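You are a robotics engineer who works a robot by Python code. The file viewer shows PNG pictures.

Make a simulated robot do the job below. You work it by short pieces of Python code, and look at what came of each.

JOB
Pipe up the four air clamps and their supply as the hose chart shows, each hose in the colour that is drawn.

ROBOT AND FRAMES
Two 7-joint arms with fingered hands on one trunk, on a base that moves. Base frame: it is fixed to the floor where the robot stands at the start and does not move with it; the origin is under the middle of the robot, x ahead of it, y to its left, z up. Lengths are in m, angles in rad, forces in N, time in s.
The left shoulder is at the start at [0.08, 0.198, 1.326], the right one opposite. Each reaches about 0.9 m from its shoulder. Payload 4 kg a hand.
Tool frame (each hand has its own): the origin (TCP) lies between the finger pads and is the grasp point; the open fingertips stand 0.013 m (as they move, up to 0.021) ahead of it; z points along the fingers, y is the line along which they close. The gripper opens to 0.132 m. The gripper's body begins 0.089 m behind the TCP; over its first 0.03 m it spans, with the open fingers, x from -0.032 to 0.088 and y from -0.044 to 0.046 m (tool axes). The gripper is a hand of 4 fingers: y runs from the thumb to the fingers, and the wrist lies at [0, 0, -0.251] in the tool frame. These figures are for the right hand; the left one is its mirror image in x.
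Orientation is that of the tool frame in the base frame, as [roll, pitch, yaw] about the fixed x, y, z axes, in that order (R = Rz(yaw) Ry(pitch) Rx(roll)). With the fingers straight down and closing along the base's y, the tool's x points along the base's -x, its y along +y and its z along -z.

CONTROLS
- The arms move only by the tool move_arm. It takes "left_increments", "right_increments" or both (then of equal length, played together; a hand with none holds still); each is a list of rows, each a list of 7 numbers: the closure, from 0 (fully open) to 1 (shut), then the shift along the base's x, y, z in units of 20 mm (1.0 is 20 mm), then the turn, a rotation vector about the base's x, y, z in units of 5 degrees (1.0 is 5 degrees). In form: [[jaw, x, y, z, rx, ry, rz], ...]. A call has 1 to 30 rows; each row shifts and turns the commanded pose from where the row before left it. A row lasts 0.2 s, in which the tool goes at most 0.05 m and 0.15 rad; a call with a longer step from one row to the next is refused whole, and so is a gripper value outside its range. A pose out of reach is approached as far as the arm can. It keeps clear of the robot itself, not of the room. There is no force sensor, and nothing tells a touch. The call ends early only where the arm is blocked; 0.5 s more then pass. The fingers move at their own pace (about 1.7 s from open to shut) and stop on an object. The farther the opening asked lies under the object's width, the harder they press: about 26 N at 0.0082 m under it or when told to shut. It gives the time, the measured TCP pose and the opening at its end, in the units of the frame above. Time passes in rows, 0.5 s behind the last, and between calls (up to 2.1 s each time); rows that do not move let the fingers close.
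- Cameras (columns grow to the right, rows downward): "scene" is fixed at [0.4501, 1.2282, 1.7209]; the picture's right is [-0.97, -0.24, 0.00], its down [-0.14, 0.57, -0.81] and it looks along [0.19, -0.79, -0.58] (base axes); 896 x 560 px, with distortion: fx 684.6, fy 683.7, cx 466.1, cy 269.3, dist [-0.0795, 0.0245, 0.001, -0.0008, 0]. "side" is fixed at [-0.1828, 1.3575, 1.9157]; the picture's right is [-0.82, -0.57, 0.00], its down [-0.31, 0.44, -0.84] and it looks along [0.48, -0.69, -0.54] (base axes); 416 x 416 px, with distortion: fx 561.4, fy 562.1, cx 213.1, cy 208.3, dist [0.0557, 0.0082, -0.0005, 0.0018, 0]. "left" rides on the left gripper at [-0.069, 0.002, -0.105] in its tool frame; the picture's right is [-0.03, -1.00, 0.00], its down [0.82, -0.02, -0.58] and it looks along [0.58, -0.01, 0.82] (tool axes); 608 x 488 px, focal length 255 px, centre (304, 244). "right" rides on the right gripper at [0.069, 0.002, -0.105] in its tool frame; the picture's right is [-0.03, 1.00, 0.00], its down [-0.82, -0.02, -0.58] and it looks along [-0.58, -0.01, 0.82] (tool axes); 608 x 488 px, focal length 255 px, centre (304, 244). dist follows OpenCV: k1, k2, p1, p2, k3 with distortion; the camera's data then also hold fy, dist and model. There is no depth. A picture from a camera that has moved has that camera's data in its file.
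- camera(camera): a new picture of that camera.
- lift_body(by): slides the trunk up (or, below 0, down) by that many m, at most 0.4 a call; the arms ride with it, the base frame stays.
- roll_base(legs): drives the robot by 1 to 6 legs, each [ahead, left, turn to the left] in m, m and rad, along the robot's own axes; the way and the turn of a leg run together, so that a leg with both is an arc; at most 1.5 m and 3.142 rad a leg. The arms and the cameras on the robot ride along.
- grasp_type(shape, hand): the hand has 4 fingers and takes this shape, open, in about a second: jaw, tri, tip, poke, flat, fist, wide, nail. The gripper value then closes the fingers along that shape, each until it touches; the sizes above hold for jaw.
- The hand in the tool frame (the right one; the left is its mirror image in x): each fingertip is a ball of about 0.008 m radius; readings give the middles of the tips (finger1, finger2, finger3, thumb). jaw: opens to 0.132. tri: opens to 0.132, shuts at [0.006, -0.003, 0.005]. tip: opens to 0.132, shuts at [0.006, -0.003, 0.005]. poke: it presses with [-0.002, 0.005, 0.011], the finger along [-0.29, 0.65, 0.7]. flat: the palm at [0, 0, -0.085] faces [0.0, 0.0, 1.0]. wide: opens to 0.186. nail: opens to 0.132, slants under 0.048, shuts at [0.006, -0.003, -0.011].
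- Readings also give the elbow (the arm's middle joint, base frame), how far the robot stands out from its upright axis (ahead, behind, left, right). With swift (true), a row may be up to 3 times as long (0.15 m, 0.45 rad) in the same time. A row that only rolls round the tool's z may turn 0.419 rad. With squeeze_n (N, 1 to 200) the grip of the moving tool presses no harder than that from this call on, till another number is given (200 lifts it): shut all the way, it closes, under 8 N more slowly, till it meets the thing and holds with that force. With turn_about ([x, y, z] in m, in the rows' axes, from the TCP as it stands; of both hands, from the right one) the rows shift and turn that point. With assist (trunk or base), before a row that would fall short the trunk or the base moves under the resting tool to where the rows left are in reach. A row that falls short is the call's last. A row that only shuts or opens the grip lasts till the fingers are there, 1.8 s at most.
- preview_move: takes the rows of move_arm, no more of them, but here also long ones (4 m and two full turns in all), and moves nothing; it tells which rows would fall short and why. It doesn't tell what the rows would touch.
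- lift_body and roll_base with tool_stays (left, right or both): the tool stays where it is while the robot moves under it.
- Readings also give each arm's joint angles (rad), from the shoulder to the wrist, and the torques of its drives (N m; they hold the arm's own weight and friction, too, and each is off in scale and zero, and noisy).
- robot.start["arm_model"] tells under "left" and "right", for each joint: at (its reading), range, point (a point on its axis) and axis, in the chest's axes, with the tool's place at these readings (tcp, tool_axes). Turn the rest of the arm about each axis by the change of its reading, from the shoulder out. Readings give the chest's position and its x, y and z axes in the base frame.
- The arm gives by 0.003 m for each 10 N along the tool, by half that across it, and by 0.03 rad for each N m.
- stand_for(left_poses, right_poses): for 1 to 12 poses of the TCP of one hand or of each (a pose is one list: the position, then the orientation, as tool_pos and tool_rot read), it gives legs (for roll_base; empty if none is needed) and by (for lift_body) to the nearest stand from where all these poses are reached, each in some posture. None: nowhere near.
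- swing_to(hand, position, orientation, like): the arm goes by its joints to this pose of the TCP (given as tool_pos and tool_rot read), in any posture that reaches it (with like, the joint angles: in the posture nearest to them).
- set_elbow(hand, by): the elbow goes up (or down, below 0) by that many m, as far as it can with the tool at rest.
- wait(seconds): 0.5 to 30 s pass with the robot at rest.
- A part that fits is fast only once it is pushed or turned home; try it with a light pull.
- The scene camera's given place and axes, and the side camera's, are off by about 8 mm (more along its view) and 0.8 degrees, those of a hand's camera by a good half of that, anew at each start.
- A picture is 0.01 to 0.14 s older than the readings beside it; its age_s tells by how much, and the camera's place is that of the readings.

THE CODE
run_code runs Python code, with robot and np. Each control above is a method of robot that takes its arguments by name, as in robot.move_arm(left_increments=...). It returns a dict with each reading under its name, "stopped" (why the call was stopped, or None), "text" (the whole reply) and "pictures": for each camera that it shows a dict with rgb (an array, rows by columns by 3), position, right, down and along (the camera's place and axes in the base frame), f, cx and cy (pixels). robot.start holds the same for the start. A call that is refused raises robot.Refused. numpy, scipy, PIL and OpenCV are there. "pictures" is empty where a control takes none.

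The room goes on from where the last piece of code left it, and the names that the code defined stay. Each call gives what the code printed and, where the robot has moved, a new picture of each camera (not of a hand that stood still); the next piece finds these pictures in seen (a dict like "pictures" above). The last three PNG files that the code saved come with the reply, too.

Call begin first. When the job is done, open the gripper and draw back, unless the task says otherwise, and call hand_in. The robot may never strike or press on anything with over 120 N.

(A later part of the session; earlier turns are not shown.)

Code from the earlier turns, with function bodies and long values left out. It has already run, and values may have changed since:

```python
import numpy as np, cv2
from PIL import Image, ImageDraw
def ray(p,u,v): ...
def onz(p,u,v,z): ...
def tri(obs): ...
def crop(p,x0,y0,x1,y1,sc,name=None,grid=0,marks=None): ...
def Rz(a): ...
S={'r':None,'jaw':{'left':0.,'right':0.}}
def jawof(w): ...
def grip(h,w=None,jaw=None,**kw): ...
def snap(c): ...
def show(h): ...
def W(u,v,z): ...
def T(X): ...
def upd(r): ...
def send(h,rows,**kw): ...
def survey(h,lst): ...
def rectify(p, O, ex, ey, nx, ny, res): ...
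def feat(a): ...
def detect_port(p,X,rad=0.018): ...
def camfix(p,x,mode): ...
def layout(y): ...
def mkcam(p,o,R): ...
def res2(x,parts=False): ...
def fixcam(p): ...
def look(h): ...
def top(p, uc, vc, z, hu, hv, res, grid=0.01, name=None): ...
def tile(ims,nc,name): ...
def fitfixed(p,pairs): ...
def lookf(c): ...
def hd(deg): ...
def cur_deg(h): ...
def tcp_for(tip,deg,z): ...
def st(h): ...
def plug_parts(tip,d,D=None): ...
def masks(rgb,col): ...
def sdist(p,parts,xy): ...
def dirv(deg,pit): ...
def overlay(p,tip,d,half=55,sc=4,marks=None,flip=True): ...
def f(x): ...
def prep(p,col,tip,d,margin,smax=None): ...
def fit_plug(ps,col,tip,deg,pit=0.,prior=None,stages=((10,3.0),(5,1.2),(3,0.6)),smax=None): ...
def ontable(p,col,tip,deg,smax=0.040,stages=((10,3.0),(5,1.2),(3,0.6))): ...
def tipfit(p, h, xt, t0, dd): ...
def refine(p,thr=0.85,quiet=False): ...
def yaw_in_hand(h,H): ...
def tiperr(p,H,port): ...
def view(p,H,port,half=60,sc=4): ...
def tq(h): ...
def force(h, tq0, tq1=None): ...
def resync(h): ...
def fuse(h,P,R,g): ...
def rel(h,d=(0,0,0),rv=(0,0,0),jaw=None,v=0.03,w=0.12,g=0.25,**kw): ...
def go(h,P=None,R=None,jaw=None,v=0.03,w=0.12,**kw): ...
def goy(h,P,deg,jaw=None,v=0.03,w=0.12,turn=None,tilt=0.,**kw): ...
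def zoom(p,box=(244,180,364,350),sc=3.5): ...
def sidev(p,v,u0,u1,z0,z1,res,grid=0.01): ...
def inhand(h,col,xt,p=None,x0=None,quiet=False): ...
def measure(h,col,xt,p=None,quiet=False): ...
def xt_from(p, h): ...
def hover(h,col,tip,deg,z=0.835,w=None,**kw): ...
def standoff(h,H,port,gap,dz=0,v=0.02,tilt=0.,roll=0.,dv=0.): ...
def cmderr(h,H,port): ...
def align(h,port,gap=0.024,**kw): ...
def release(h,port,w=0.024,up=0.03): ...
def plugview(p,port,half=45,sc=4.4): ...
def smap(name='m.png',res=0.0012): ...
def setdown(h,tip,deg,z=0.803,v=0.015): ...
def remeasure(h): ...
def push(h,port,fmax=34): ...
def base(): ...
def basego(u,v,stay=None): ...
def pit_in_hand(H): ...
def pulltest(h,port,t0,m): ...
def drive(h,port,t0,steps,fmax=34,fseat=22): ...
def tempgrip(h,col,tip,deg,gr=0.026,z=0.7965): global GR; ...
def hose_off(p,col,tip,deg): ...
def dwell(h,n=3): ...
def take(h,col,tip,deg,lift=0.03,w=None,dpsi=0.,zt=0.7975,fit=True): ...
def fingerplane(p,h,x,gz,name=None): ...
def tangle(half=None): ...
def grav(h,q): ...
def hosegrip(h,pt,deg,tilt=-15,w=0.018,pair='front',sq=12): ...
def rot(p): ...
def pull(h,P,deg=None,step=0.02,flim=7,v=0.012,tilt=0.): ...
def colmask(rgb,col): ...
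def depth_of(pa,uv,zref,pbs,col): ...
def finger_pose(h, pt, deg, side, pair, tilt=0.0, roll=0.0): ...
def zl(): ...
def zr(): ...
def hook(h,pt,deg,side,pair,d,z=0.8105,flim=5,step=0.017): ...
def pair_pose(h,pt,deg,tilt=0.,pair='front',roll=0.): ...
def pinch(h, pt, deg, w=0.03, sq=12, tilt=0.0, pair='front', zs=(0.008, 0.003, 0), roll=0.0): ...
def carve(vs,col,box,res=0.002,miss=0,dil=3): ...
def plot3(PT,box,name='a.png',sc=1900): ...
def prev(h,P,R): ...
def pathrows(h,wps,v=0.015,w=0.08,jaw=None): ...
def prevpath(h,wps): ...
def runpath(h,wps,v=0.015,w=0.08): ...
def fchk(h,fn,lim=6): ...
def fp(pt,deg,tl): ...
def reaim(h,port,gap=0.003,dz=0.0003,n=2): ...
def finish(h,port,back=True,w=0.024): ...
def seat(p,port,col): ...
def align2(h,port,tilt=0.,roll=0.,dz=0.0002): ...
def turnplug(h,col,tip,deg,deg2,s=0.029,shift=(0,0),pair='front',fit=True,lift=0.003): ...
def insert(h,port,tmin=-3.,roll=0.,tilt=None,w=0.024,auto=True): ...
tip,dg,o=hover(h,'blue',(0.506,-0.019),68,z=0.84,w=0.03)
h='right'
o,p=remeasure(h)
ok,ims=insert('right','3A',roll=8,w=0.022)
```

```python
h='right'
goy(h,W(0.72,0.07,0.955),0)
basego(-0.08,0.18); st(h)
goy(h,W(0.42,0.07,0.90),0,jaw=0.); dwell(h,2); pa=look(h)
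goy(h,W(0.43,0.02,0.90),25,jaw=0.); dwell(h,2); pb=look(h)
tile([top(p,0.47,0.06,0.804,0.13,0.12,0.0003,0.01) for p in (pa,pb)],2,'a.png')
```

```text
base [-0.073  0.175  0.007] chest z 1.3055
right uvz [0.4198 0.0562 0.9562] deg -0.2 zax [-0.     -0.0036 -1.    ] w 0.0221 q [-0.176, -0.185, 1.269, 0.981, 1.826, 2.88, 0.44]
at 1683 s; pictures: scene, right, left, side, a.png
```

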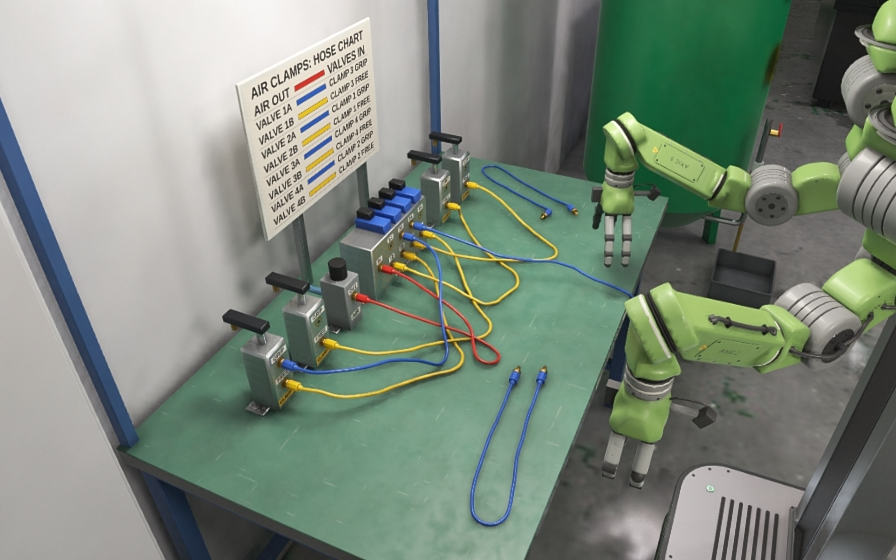

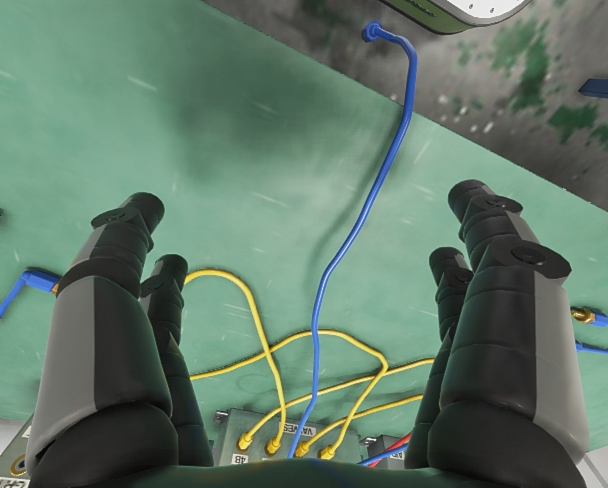

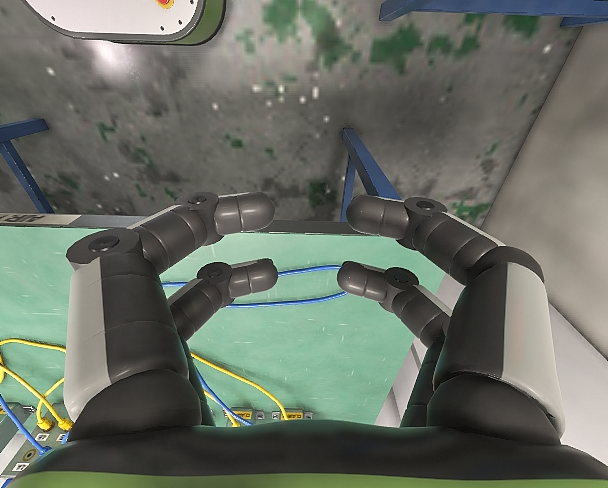

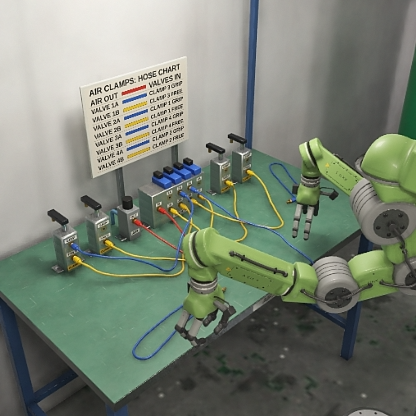

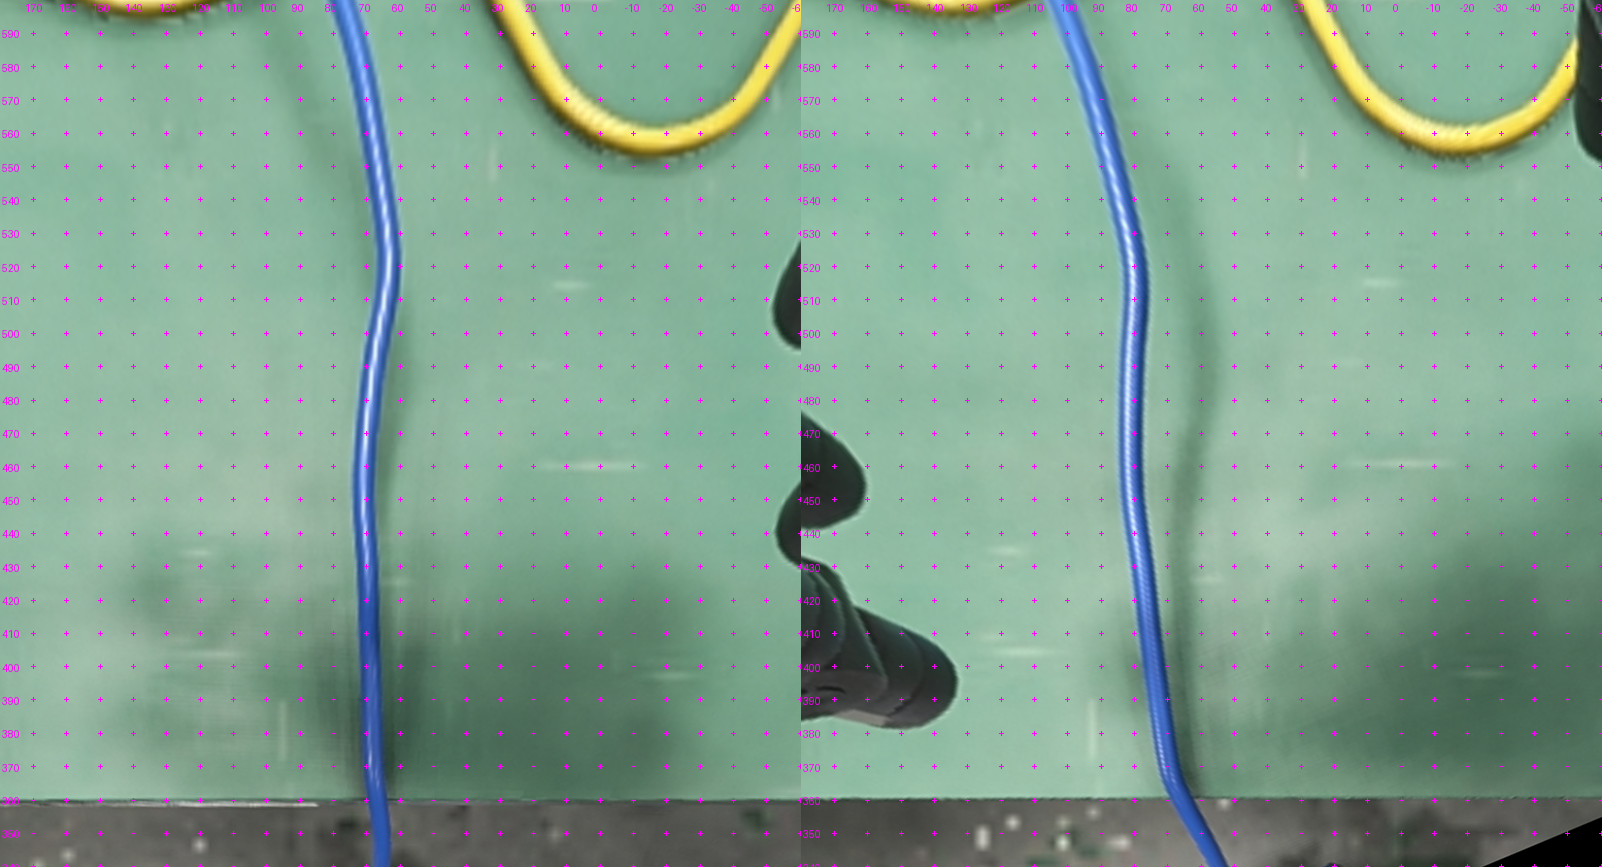

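```python
import inspect
smap()
Image.fromarray(lookf('scene')['rgb']).save('s.png')
Image.fromarray(look('right')['rgb']).save('r.png')
st('right'); st('left'); print(base())
```

```text
right uvz [0.4307 0.0187 0.8984] deg 24.9 zax [-0.0033  0.0047 -1.    ] w 0.1311 q [-0.084, -0.188, 1.155, 0.974, 2.143, 2.525, 0.22]
left uvz [0.2532 0.6451 0.9603] deg -0.0 zax [ 0.001  -0.0016 -1.    ] w 0.0284 q [0.827, -0.538, 1.585, 0.995, 1.925, 2.78, -0.482]
[-0.0726  0.1753  0.0073]
at 1683 s; pictures: m.png, s.png, r.png
```

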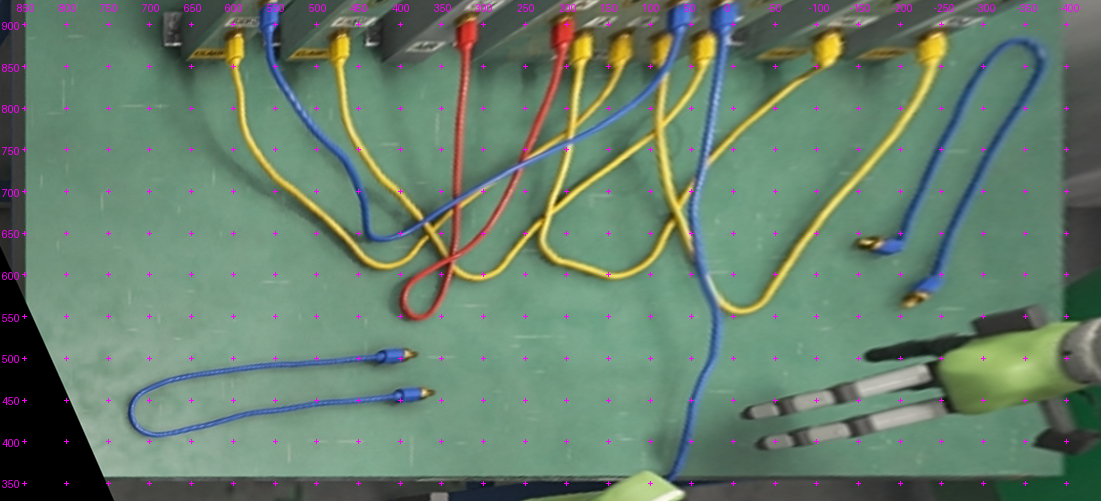

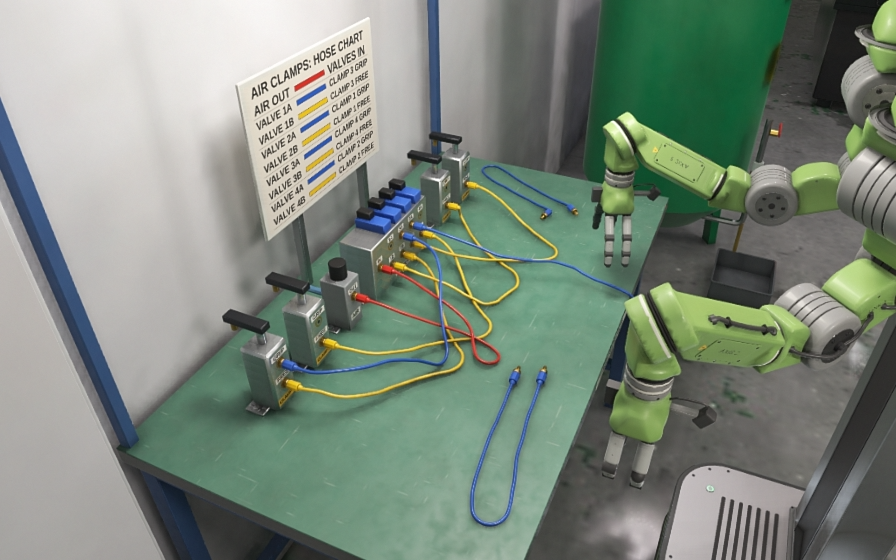

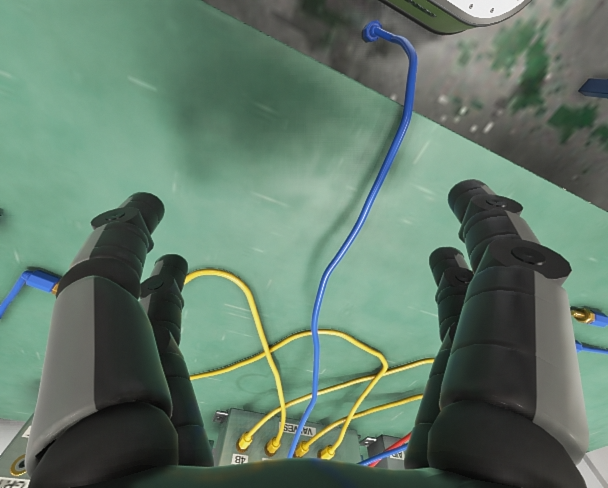

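```python
for uv in [(0.37,0.067),(0.38,0.068),(0.39,0.068),(0.40,0.069),(0.41,0.069),(0.44,0.070)]: depth_of(pa,uv,0.804,[pb],'blue')
top(pa,0.42,0.07,0.804,0.10,0.06,0.0003,0.01,'a.png')
print(prevpath('right',[((0.40,0.068,0.9),0,0),((0.39,0.068,0.81),0,0),((0.43,0.068,0.93),0,20),((0.48,0.06,1.0),0,40),((0.52,-0.05,1.0),20,40),((0.55,-0.1,0.9),30,20)]))
```

```text
(0.37, 0.067) blue [([0.3694, 0.0672, 0.81], 13)]
(0.38, 0.068) blue [([0.379, 0.0682, 0.8105], 12)]
(0.39, 0.068) blue [([0.3879, 0.0684, 0.8145], 14)]
(0.4, 0.069) blue [([0.3972, 0.0693, 0.815], 13)]
(0.41, 0.069) blue [([0.4059, 0.0694, 0.8175], 12)]
(0.44, 0.07) blue [([0.4327, 0.0704, 0.82], 5), ([0.4295, 0.0705, 0.827], 1)]
every row is in reach
at 1683 s; pictures: scene, side, a.png
```

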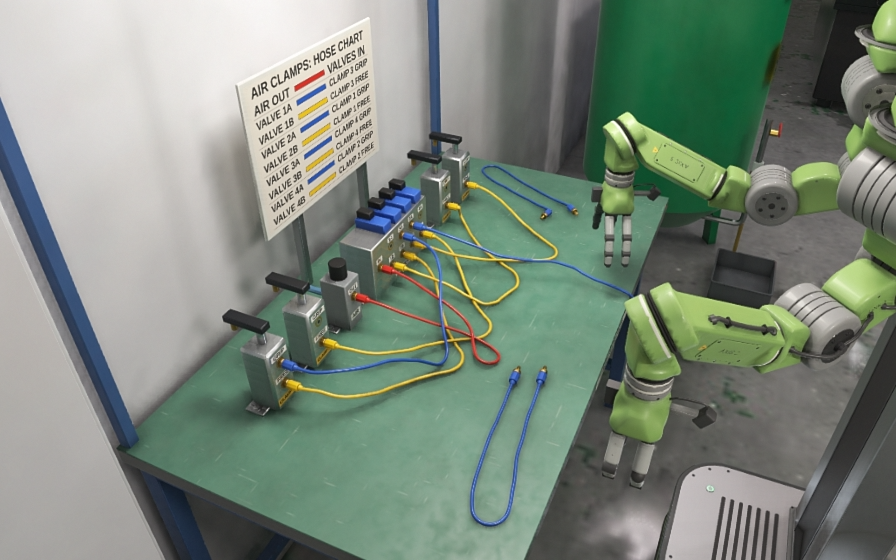

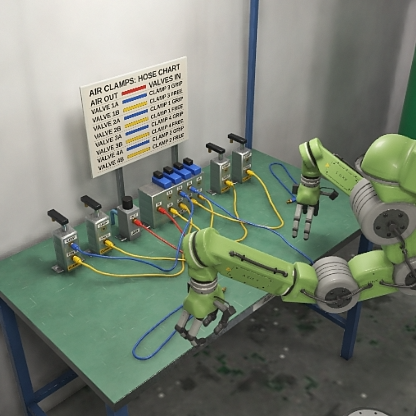

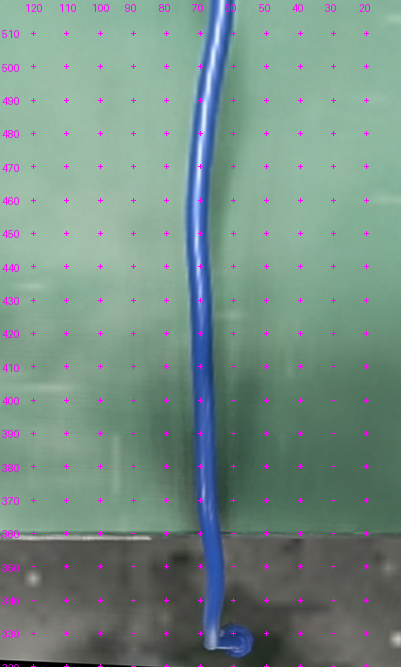

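```python
h='right'
goy(h,W(0.41,0.068,0.88),0,jaw=jawof(0.03),tilt=12)
ok=pinch(h,(0.378,0.068,0.8105),0,tilt=12,pair='rear'); print(ok)
p1=look(h)
if ok:
    runpath(h,[((0.405,0.068,0.85),0,15),((0.42,0.068,0.89),0,20)],v=0.012)
    print(np.array(S['r'][h+'_fingertips'])[:,1])
Image.fromarray(p1['rgb']).save('a.png')
```

```text
dz 0 F [ 0.7  0.2 -0.8] gaps rear/front [0.0189 0.0183]
True
[ 0.009   0.0092 -0.0091 -0.0099]
at 1695 s; pictures: scene, right, side, a.png
```

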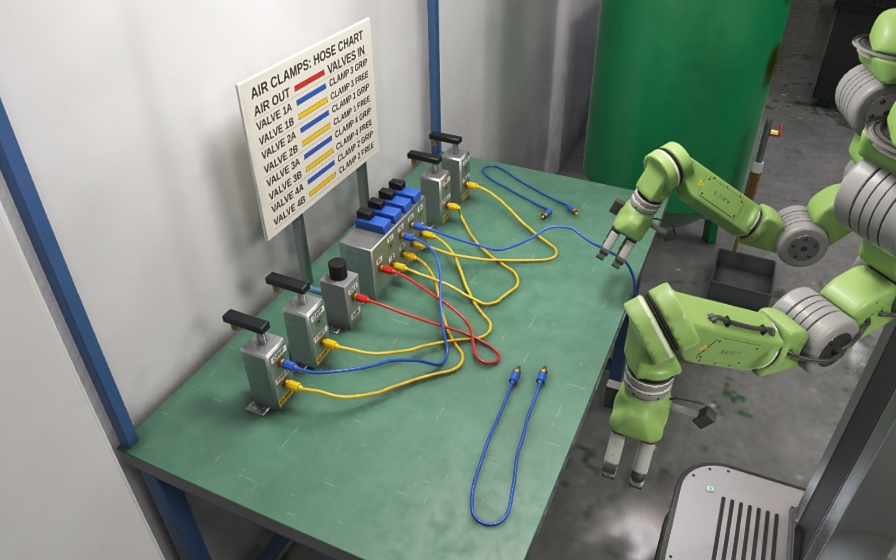

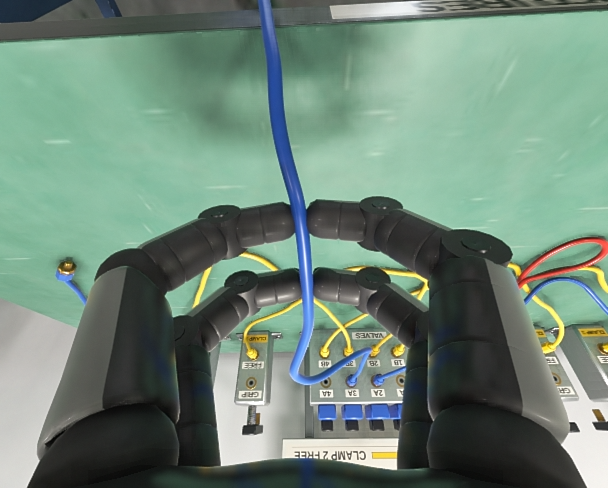

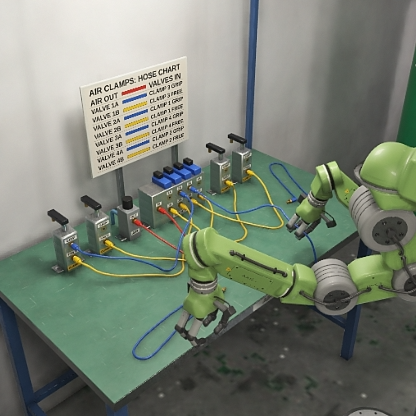

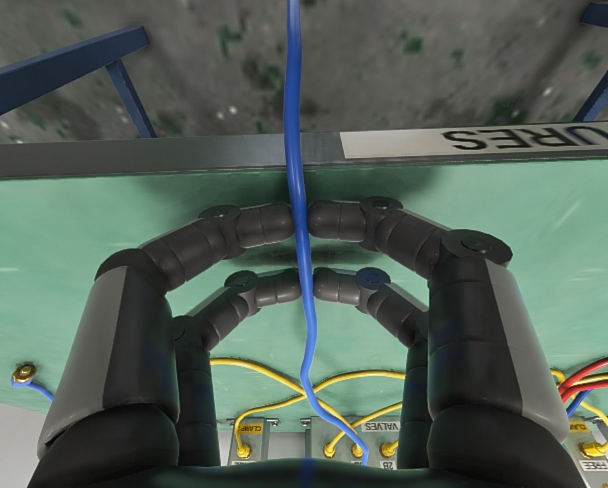

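```python
wps=[((0.44,0.068,0.95),0,25),((0.455,0.06,1.01),5,30),((0.48,0.03,1.03),20,35)]
print(prevpath(h,wps+[((0.51,-0.05,1.02),50,30)]))
runpath(h,wps,v=0.012); st(h); print(S['short'])
```

```text
every row is in reach
right uvz [0.4831 0.0296 1.0287] deg 19.9 zax [ 0.5356  0.1963 -0.8214] w 0.0011 q [0.003, -0.215, 1.014, 1.618, 2.496, 2.314, 0.487]
False
at 1701 s; pictures: scene, right, side
```

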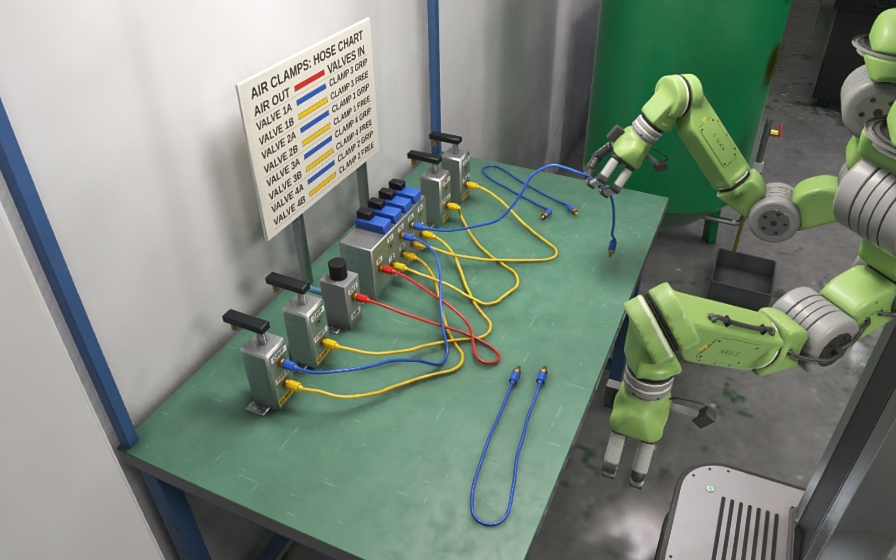

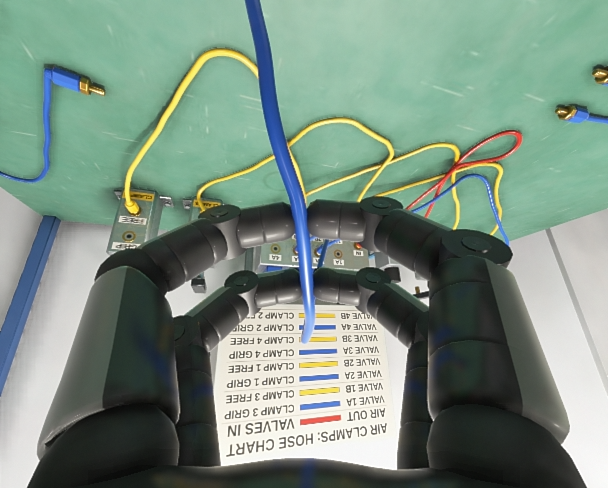

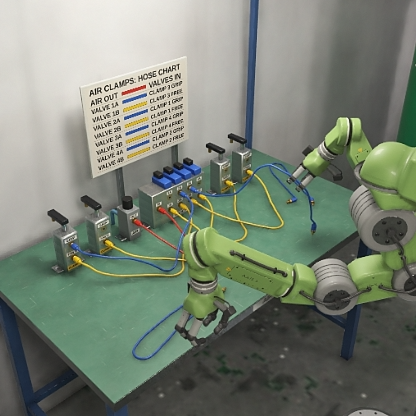

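```python
runpath(h,[((0.50,-0.01,1.03),40,30),((0.52,-0.05,1.025),65,25)],v=0.012); st(h); print(S['short']); dwell(h,3)
s=lookf('scene'); d=lookf('side')
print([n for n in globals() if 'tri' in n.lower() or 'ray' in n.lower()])
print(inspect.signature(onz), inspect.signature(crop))
```

```text
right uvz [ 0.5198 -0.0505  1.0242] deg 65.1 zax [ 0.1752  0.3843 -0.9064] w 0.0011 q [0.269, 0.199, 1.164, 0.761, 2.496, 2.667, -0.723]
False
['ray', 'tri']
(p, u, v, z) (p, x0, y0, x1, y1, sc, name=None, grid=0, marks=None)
at 1707 s; pictures: scene, right, side
```

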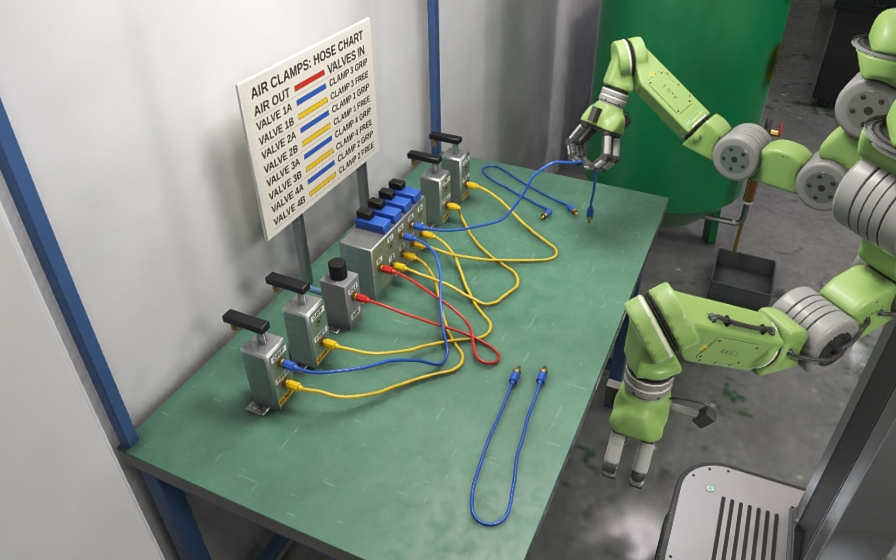

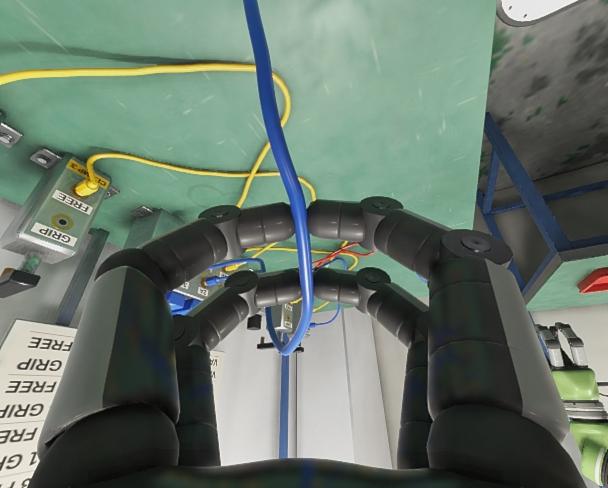

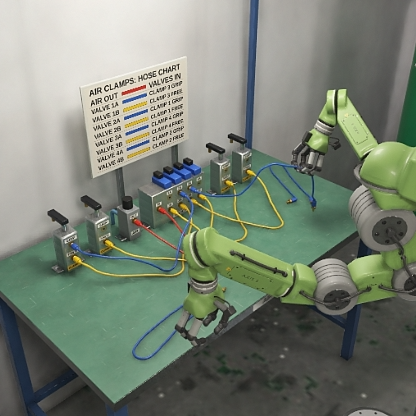

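```python
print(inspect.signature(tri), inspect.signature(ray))
a=crop(s,560,170,630,240,6,grid=10); b=crop(d,290,170,340,220,8,grid=10); tile([a,b],2,'a.png')
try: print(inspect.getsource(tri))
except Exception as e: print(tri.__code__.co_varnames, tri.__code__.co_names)
```

```text
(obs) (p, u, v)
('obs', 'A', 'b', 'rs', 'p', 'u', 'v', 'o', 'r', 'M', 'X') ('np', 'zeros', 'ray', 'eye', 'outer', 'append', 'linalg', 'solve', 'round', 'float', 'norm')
at 1707 s; pictures: a.png
```

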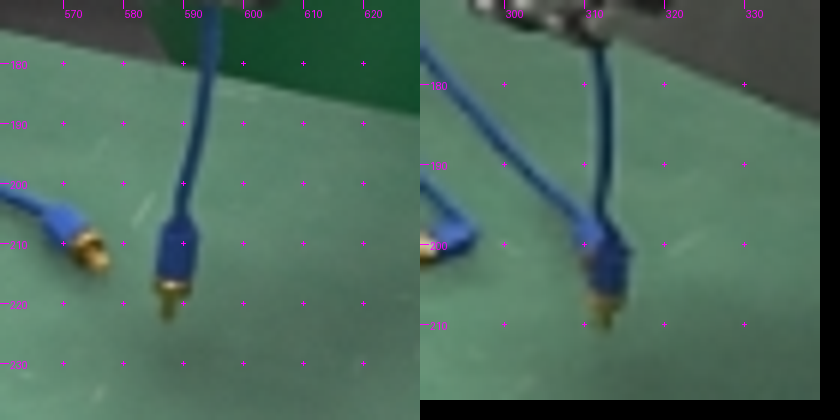

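```python
r=tri([(s,587.3,222.5),(d,312.5,210.5)]); print(r); print(T(r[0]))
r=tri([(s,589.3,205),(d,312.5,198)]); print(T(r[0]))
print(prevpath(h,[((0.50,-0.05,1.0),80,25),((0.48,0.0,0.95),85,20),((0.47,0.06,0.88),90,10),((0.47,0.09,0.82),90,0)]))
```

```text
(array([ 0.4829, -0.2457,  0.8265]), [0.001, 0.001])
[ 0.5206 -0.15    0.8265]
[ 0.5185 -0.1376  0.8847]
every row is in reach
at 1708 s; pictures: scene, side
```

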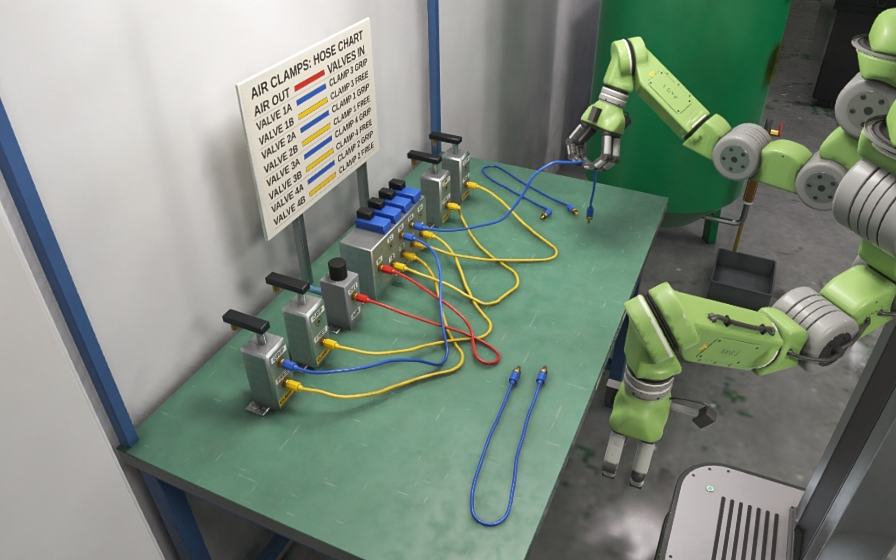

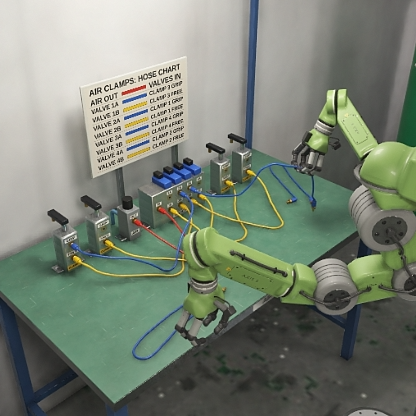

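```python
runpath(h,[((0.49,-0.04,1.02),80,22),((0.485,-0.035,0.995),80,22),((0.48,-0.005,0.97),85,20),((0.48,0.035,0.93),88,18),((0.48,0.065,0.885),90,15)],v=0.012); st(h); print(S['short']); smap()
```

```text
right uvz [0.4783 0.0671 0.8856] deg 89.9 zax [ 0.0041  0.2638 -0.9646] w 0.0011 q [-0.037, 0.03, 1.016, 0.848, 2.529, 2.374, -0.764]
False
at 1712 s; pictures: scene, right, side, m.png
```

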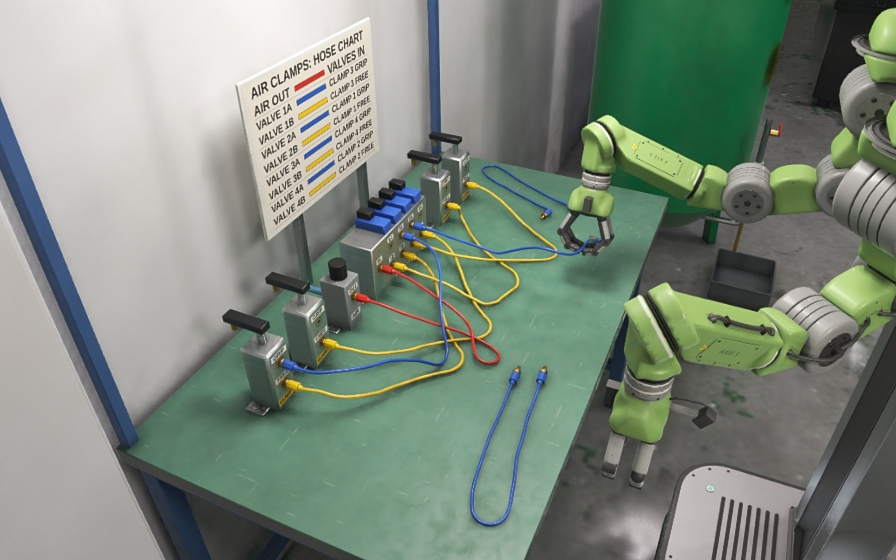

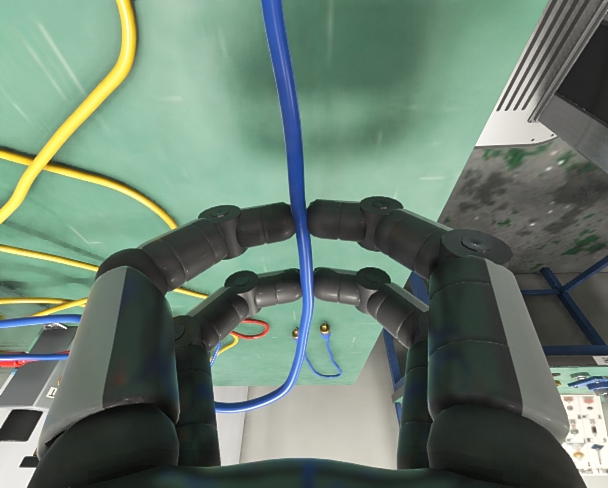

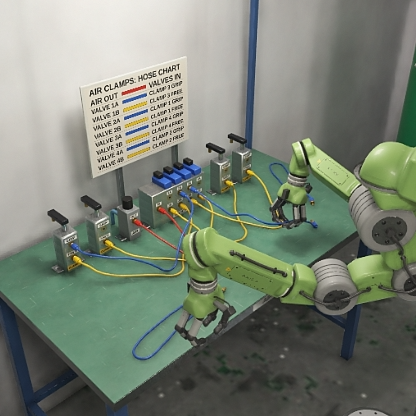

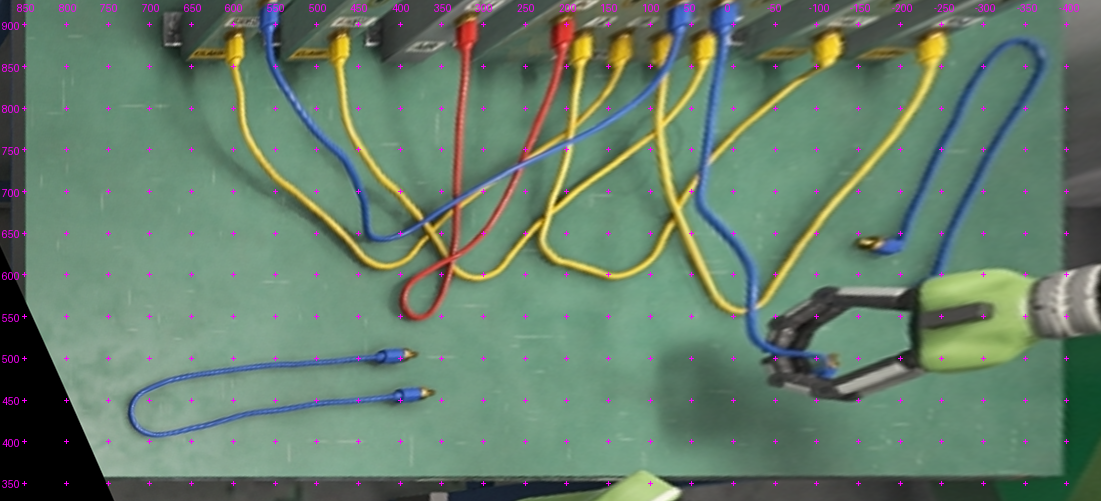

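```python
runpath(h,[((0.48,0.085,0.85),90,10),((0.48,0.10,0.825),90,3)],v=0.012); grip(h,0.035); dwell(h,1)
goy(h,W(0.48,0.10,0.90),90,v=0.02)
goy(h,W(0.46,-0.08,0.92),0,v=0.03,jaw=0.0); p=look(h); top(p,0.48,-0.08,0.808,0.10,0.14,0.0004,0.02,'a.png'); smap()
```

```text
at 1720 s; pictures: scene, right, side, a.png, m.png
```

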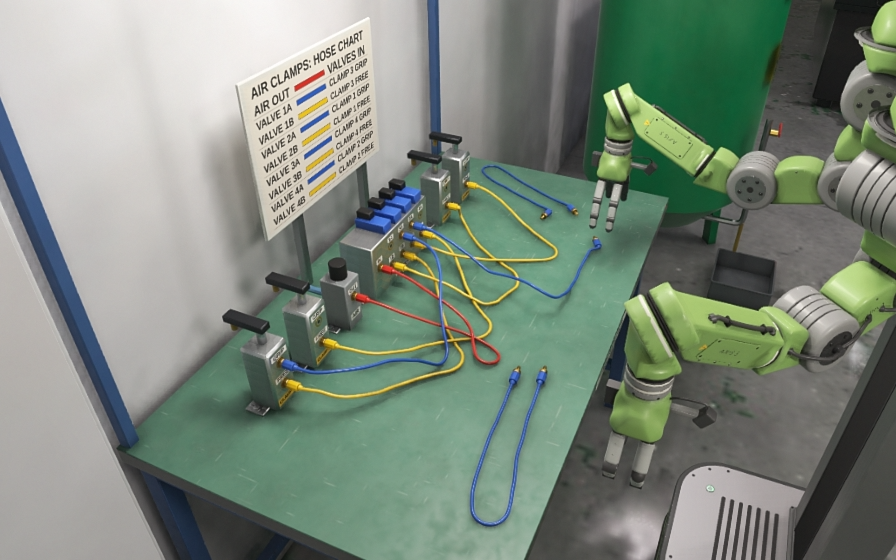

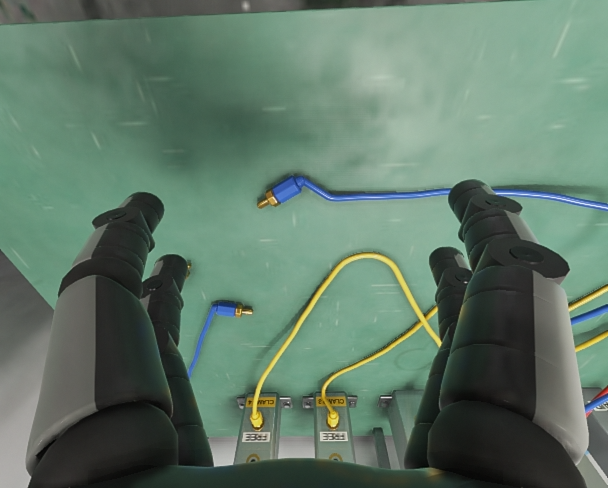

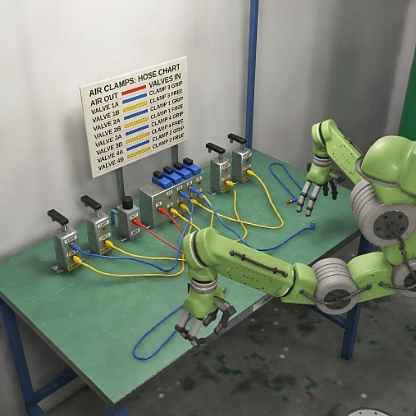

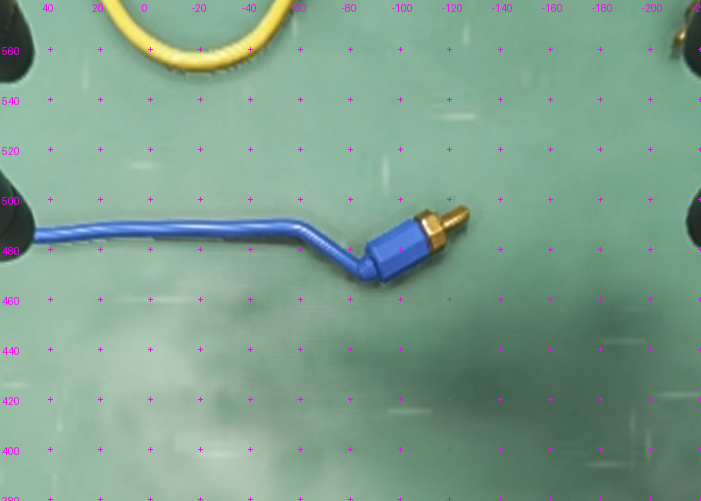

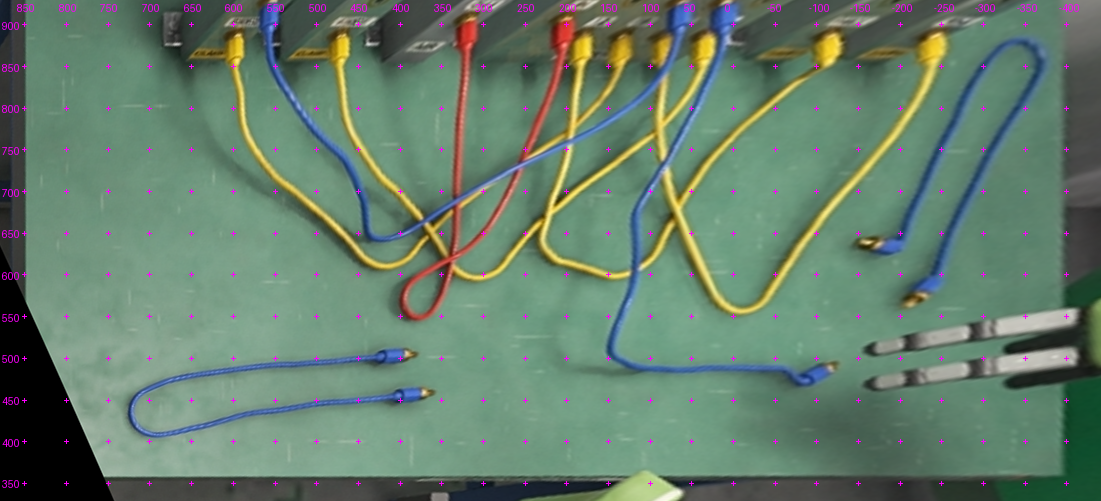

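```python
goy(h,tcp_for((0.495,-0.127),-61,0.87),-61,jaw=jawof(0.034))
tip2,ims=turnplug(h,'blue',(0.495,-0.127),-61,-68,shift=(0.03,-0.006)); print(tip2,S['short']); tile(ims,2,'a.png')
```

```text
plug [ 0.4953 -0.1229  0.808 ] deg -60.0 e 0.16
z 0.809 [ 1.6 -0.2 -4.1] gaps rear/front 0.0115 0.0274
[ 0.5194 -0.1318] False
at 1735 s; pictures: scene, right, side, a.png
```

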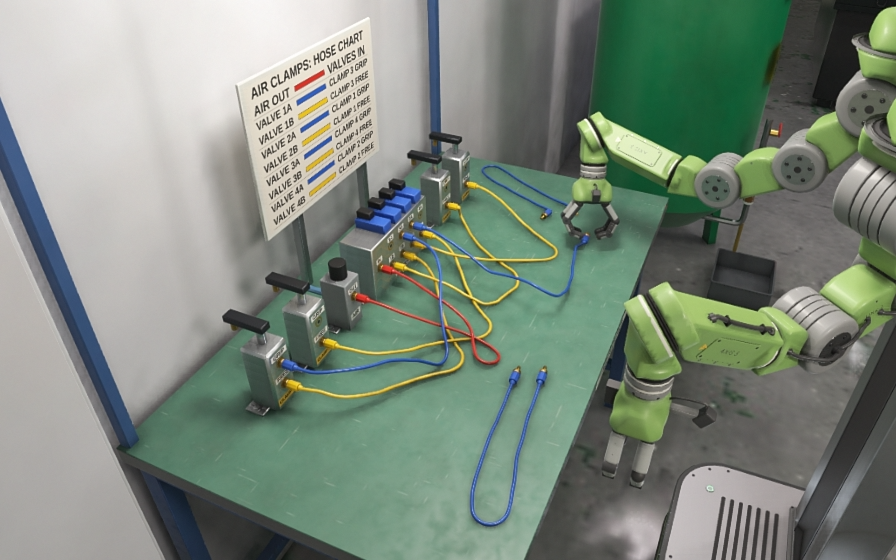

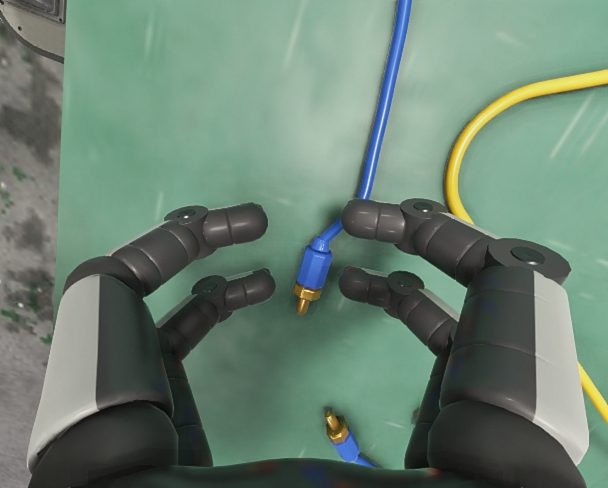

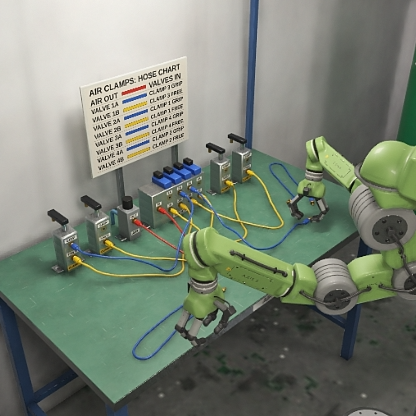

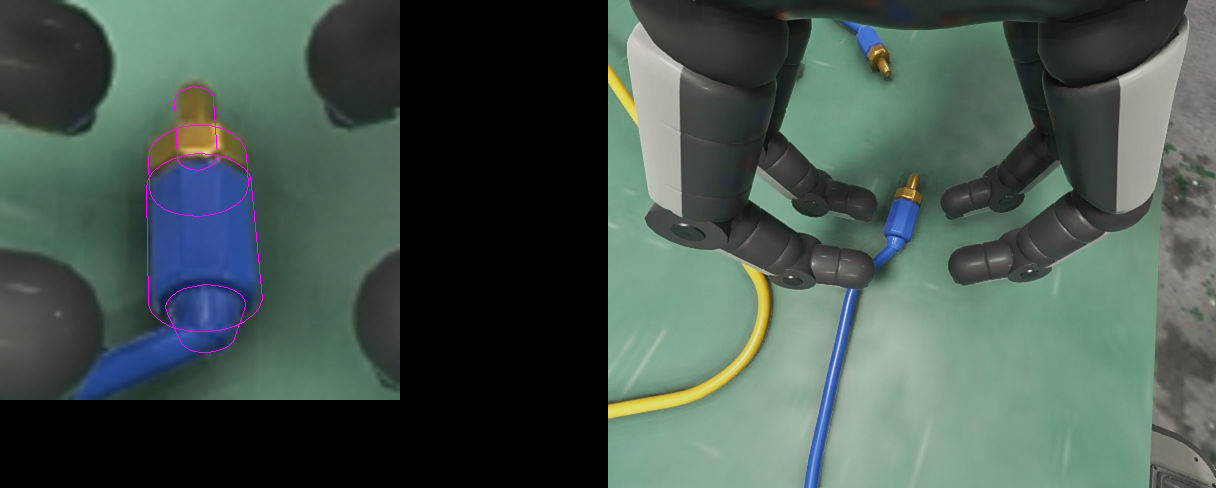

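```python
goy(h,tcp_for(tip2,-78,0.85),-78,jaw=jawof(0.05),v=0.015); p=look(h); top(p,0.50,-0.085,0.806,0.05,0.07,0.0002,0.01,'a.png')
```

```text
at 1736 s; pictures: scene, right, side, a.png
```

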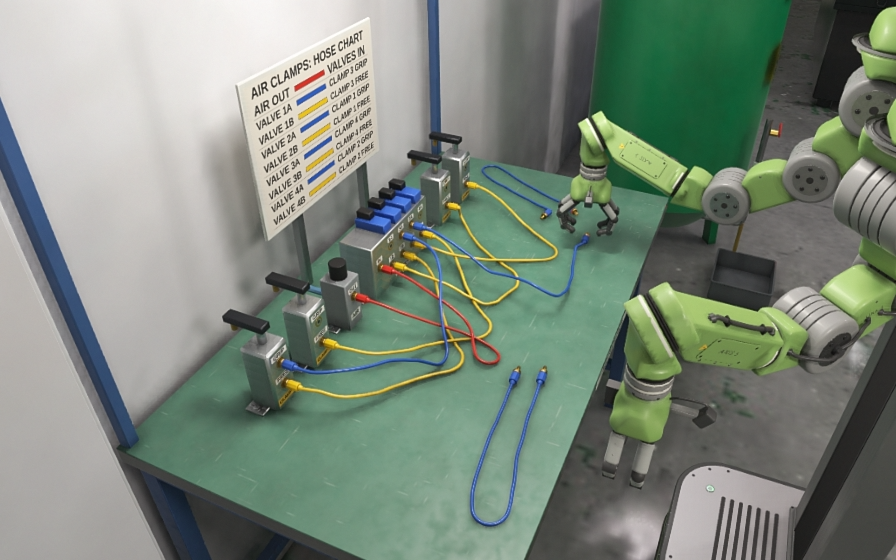

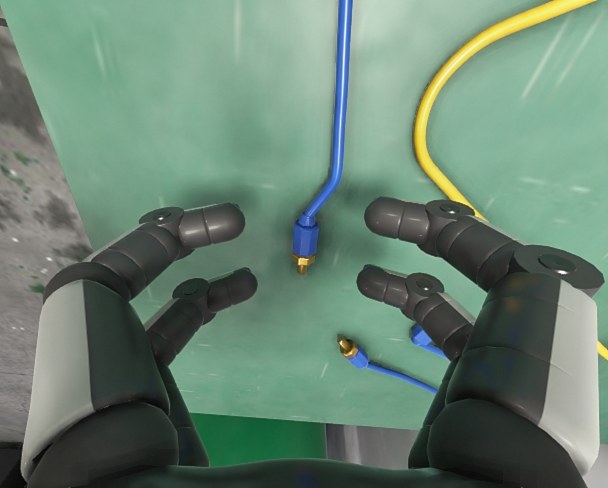

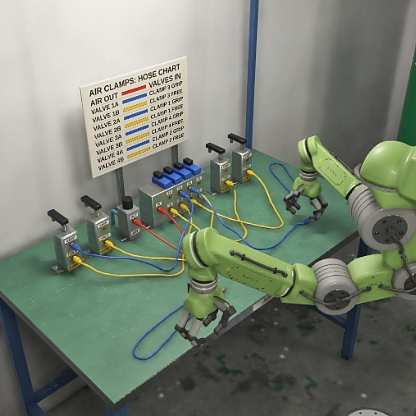

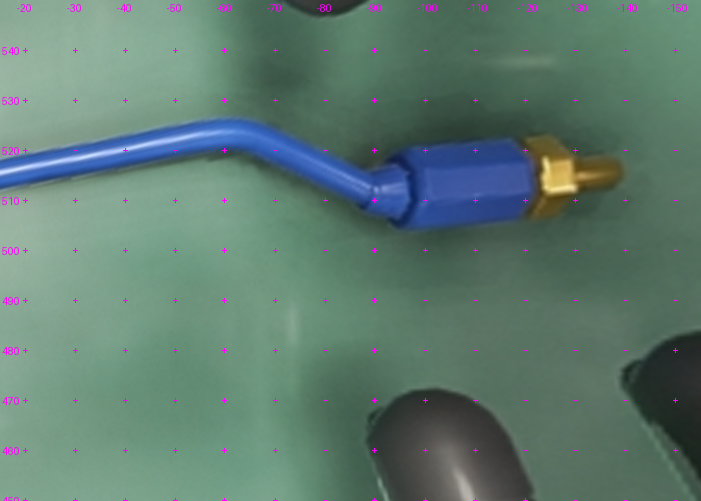

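```python
H,ims=take(h,'blue',(0.5155,-0.137),-85,lift=0.04,w=0.032,dpsi=-5); tile(ims,3,'a.png'); print(S['short'],S['fitok'])
```

```text
plug [ 0.5151 -0.1348  0.808 ] deg -85.3 e 0.16
down: cmd z 0.7965 meas 0.7981 F [ 2.1 -0.1 -2.9] 
xt 0.0545
tip(tool) [-54.5   3.5 -10.3] yaw 6.4 pit -0.9 e 0.24 0.17 
tips y [ 0.007   0.0122 -0.0139 -0.0101]
False True
at 1745 s; pictures: scene, right, side, a.png
```

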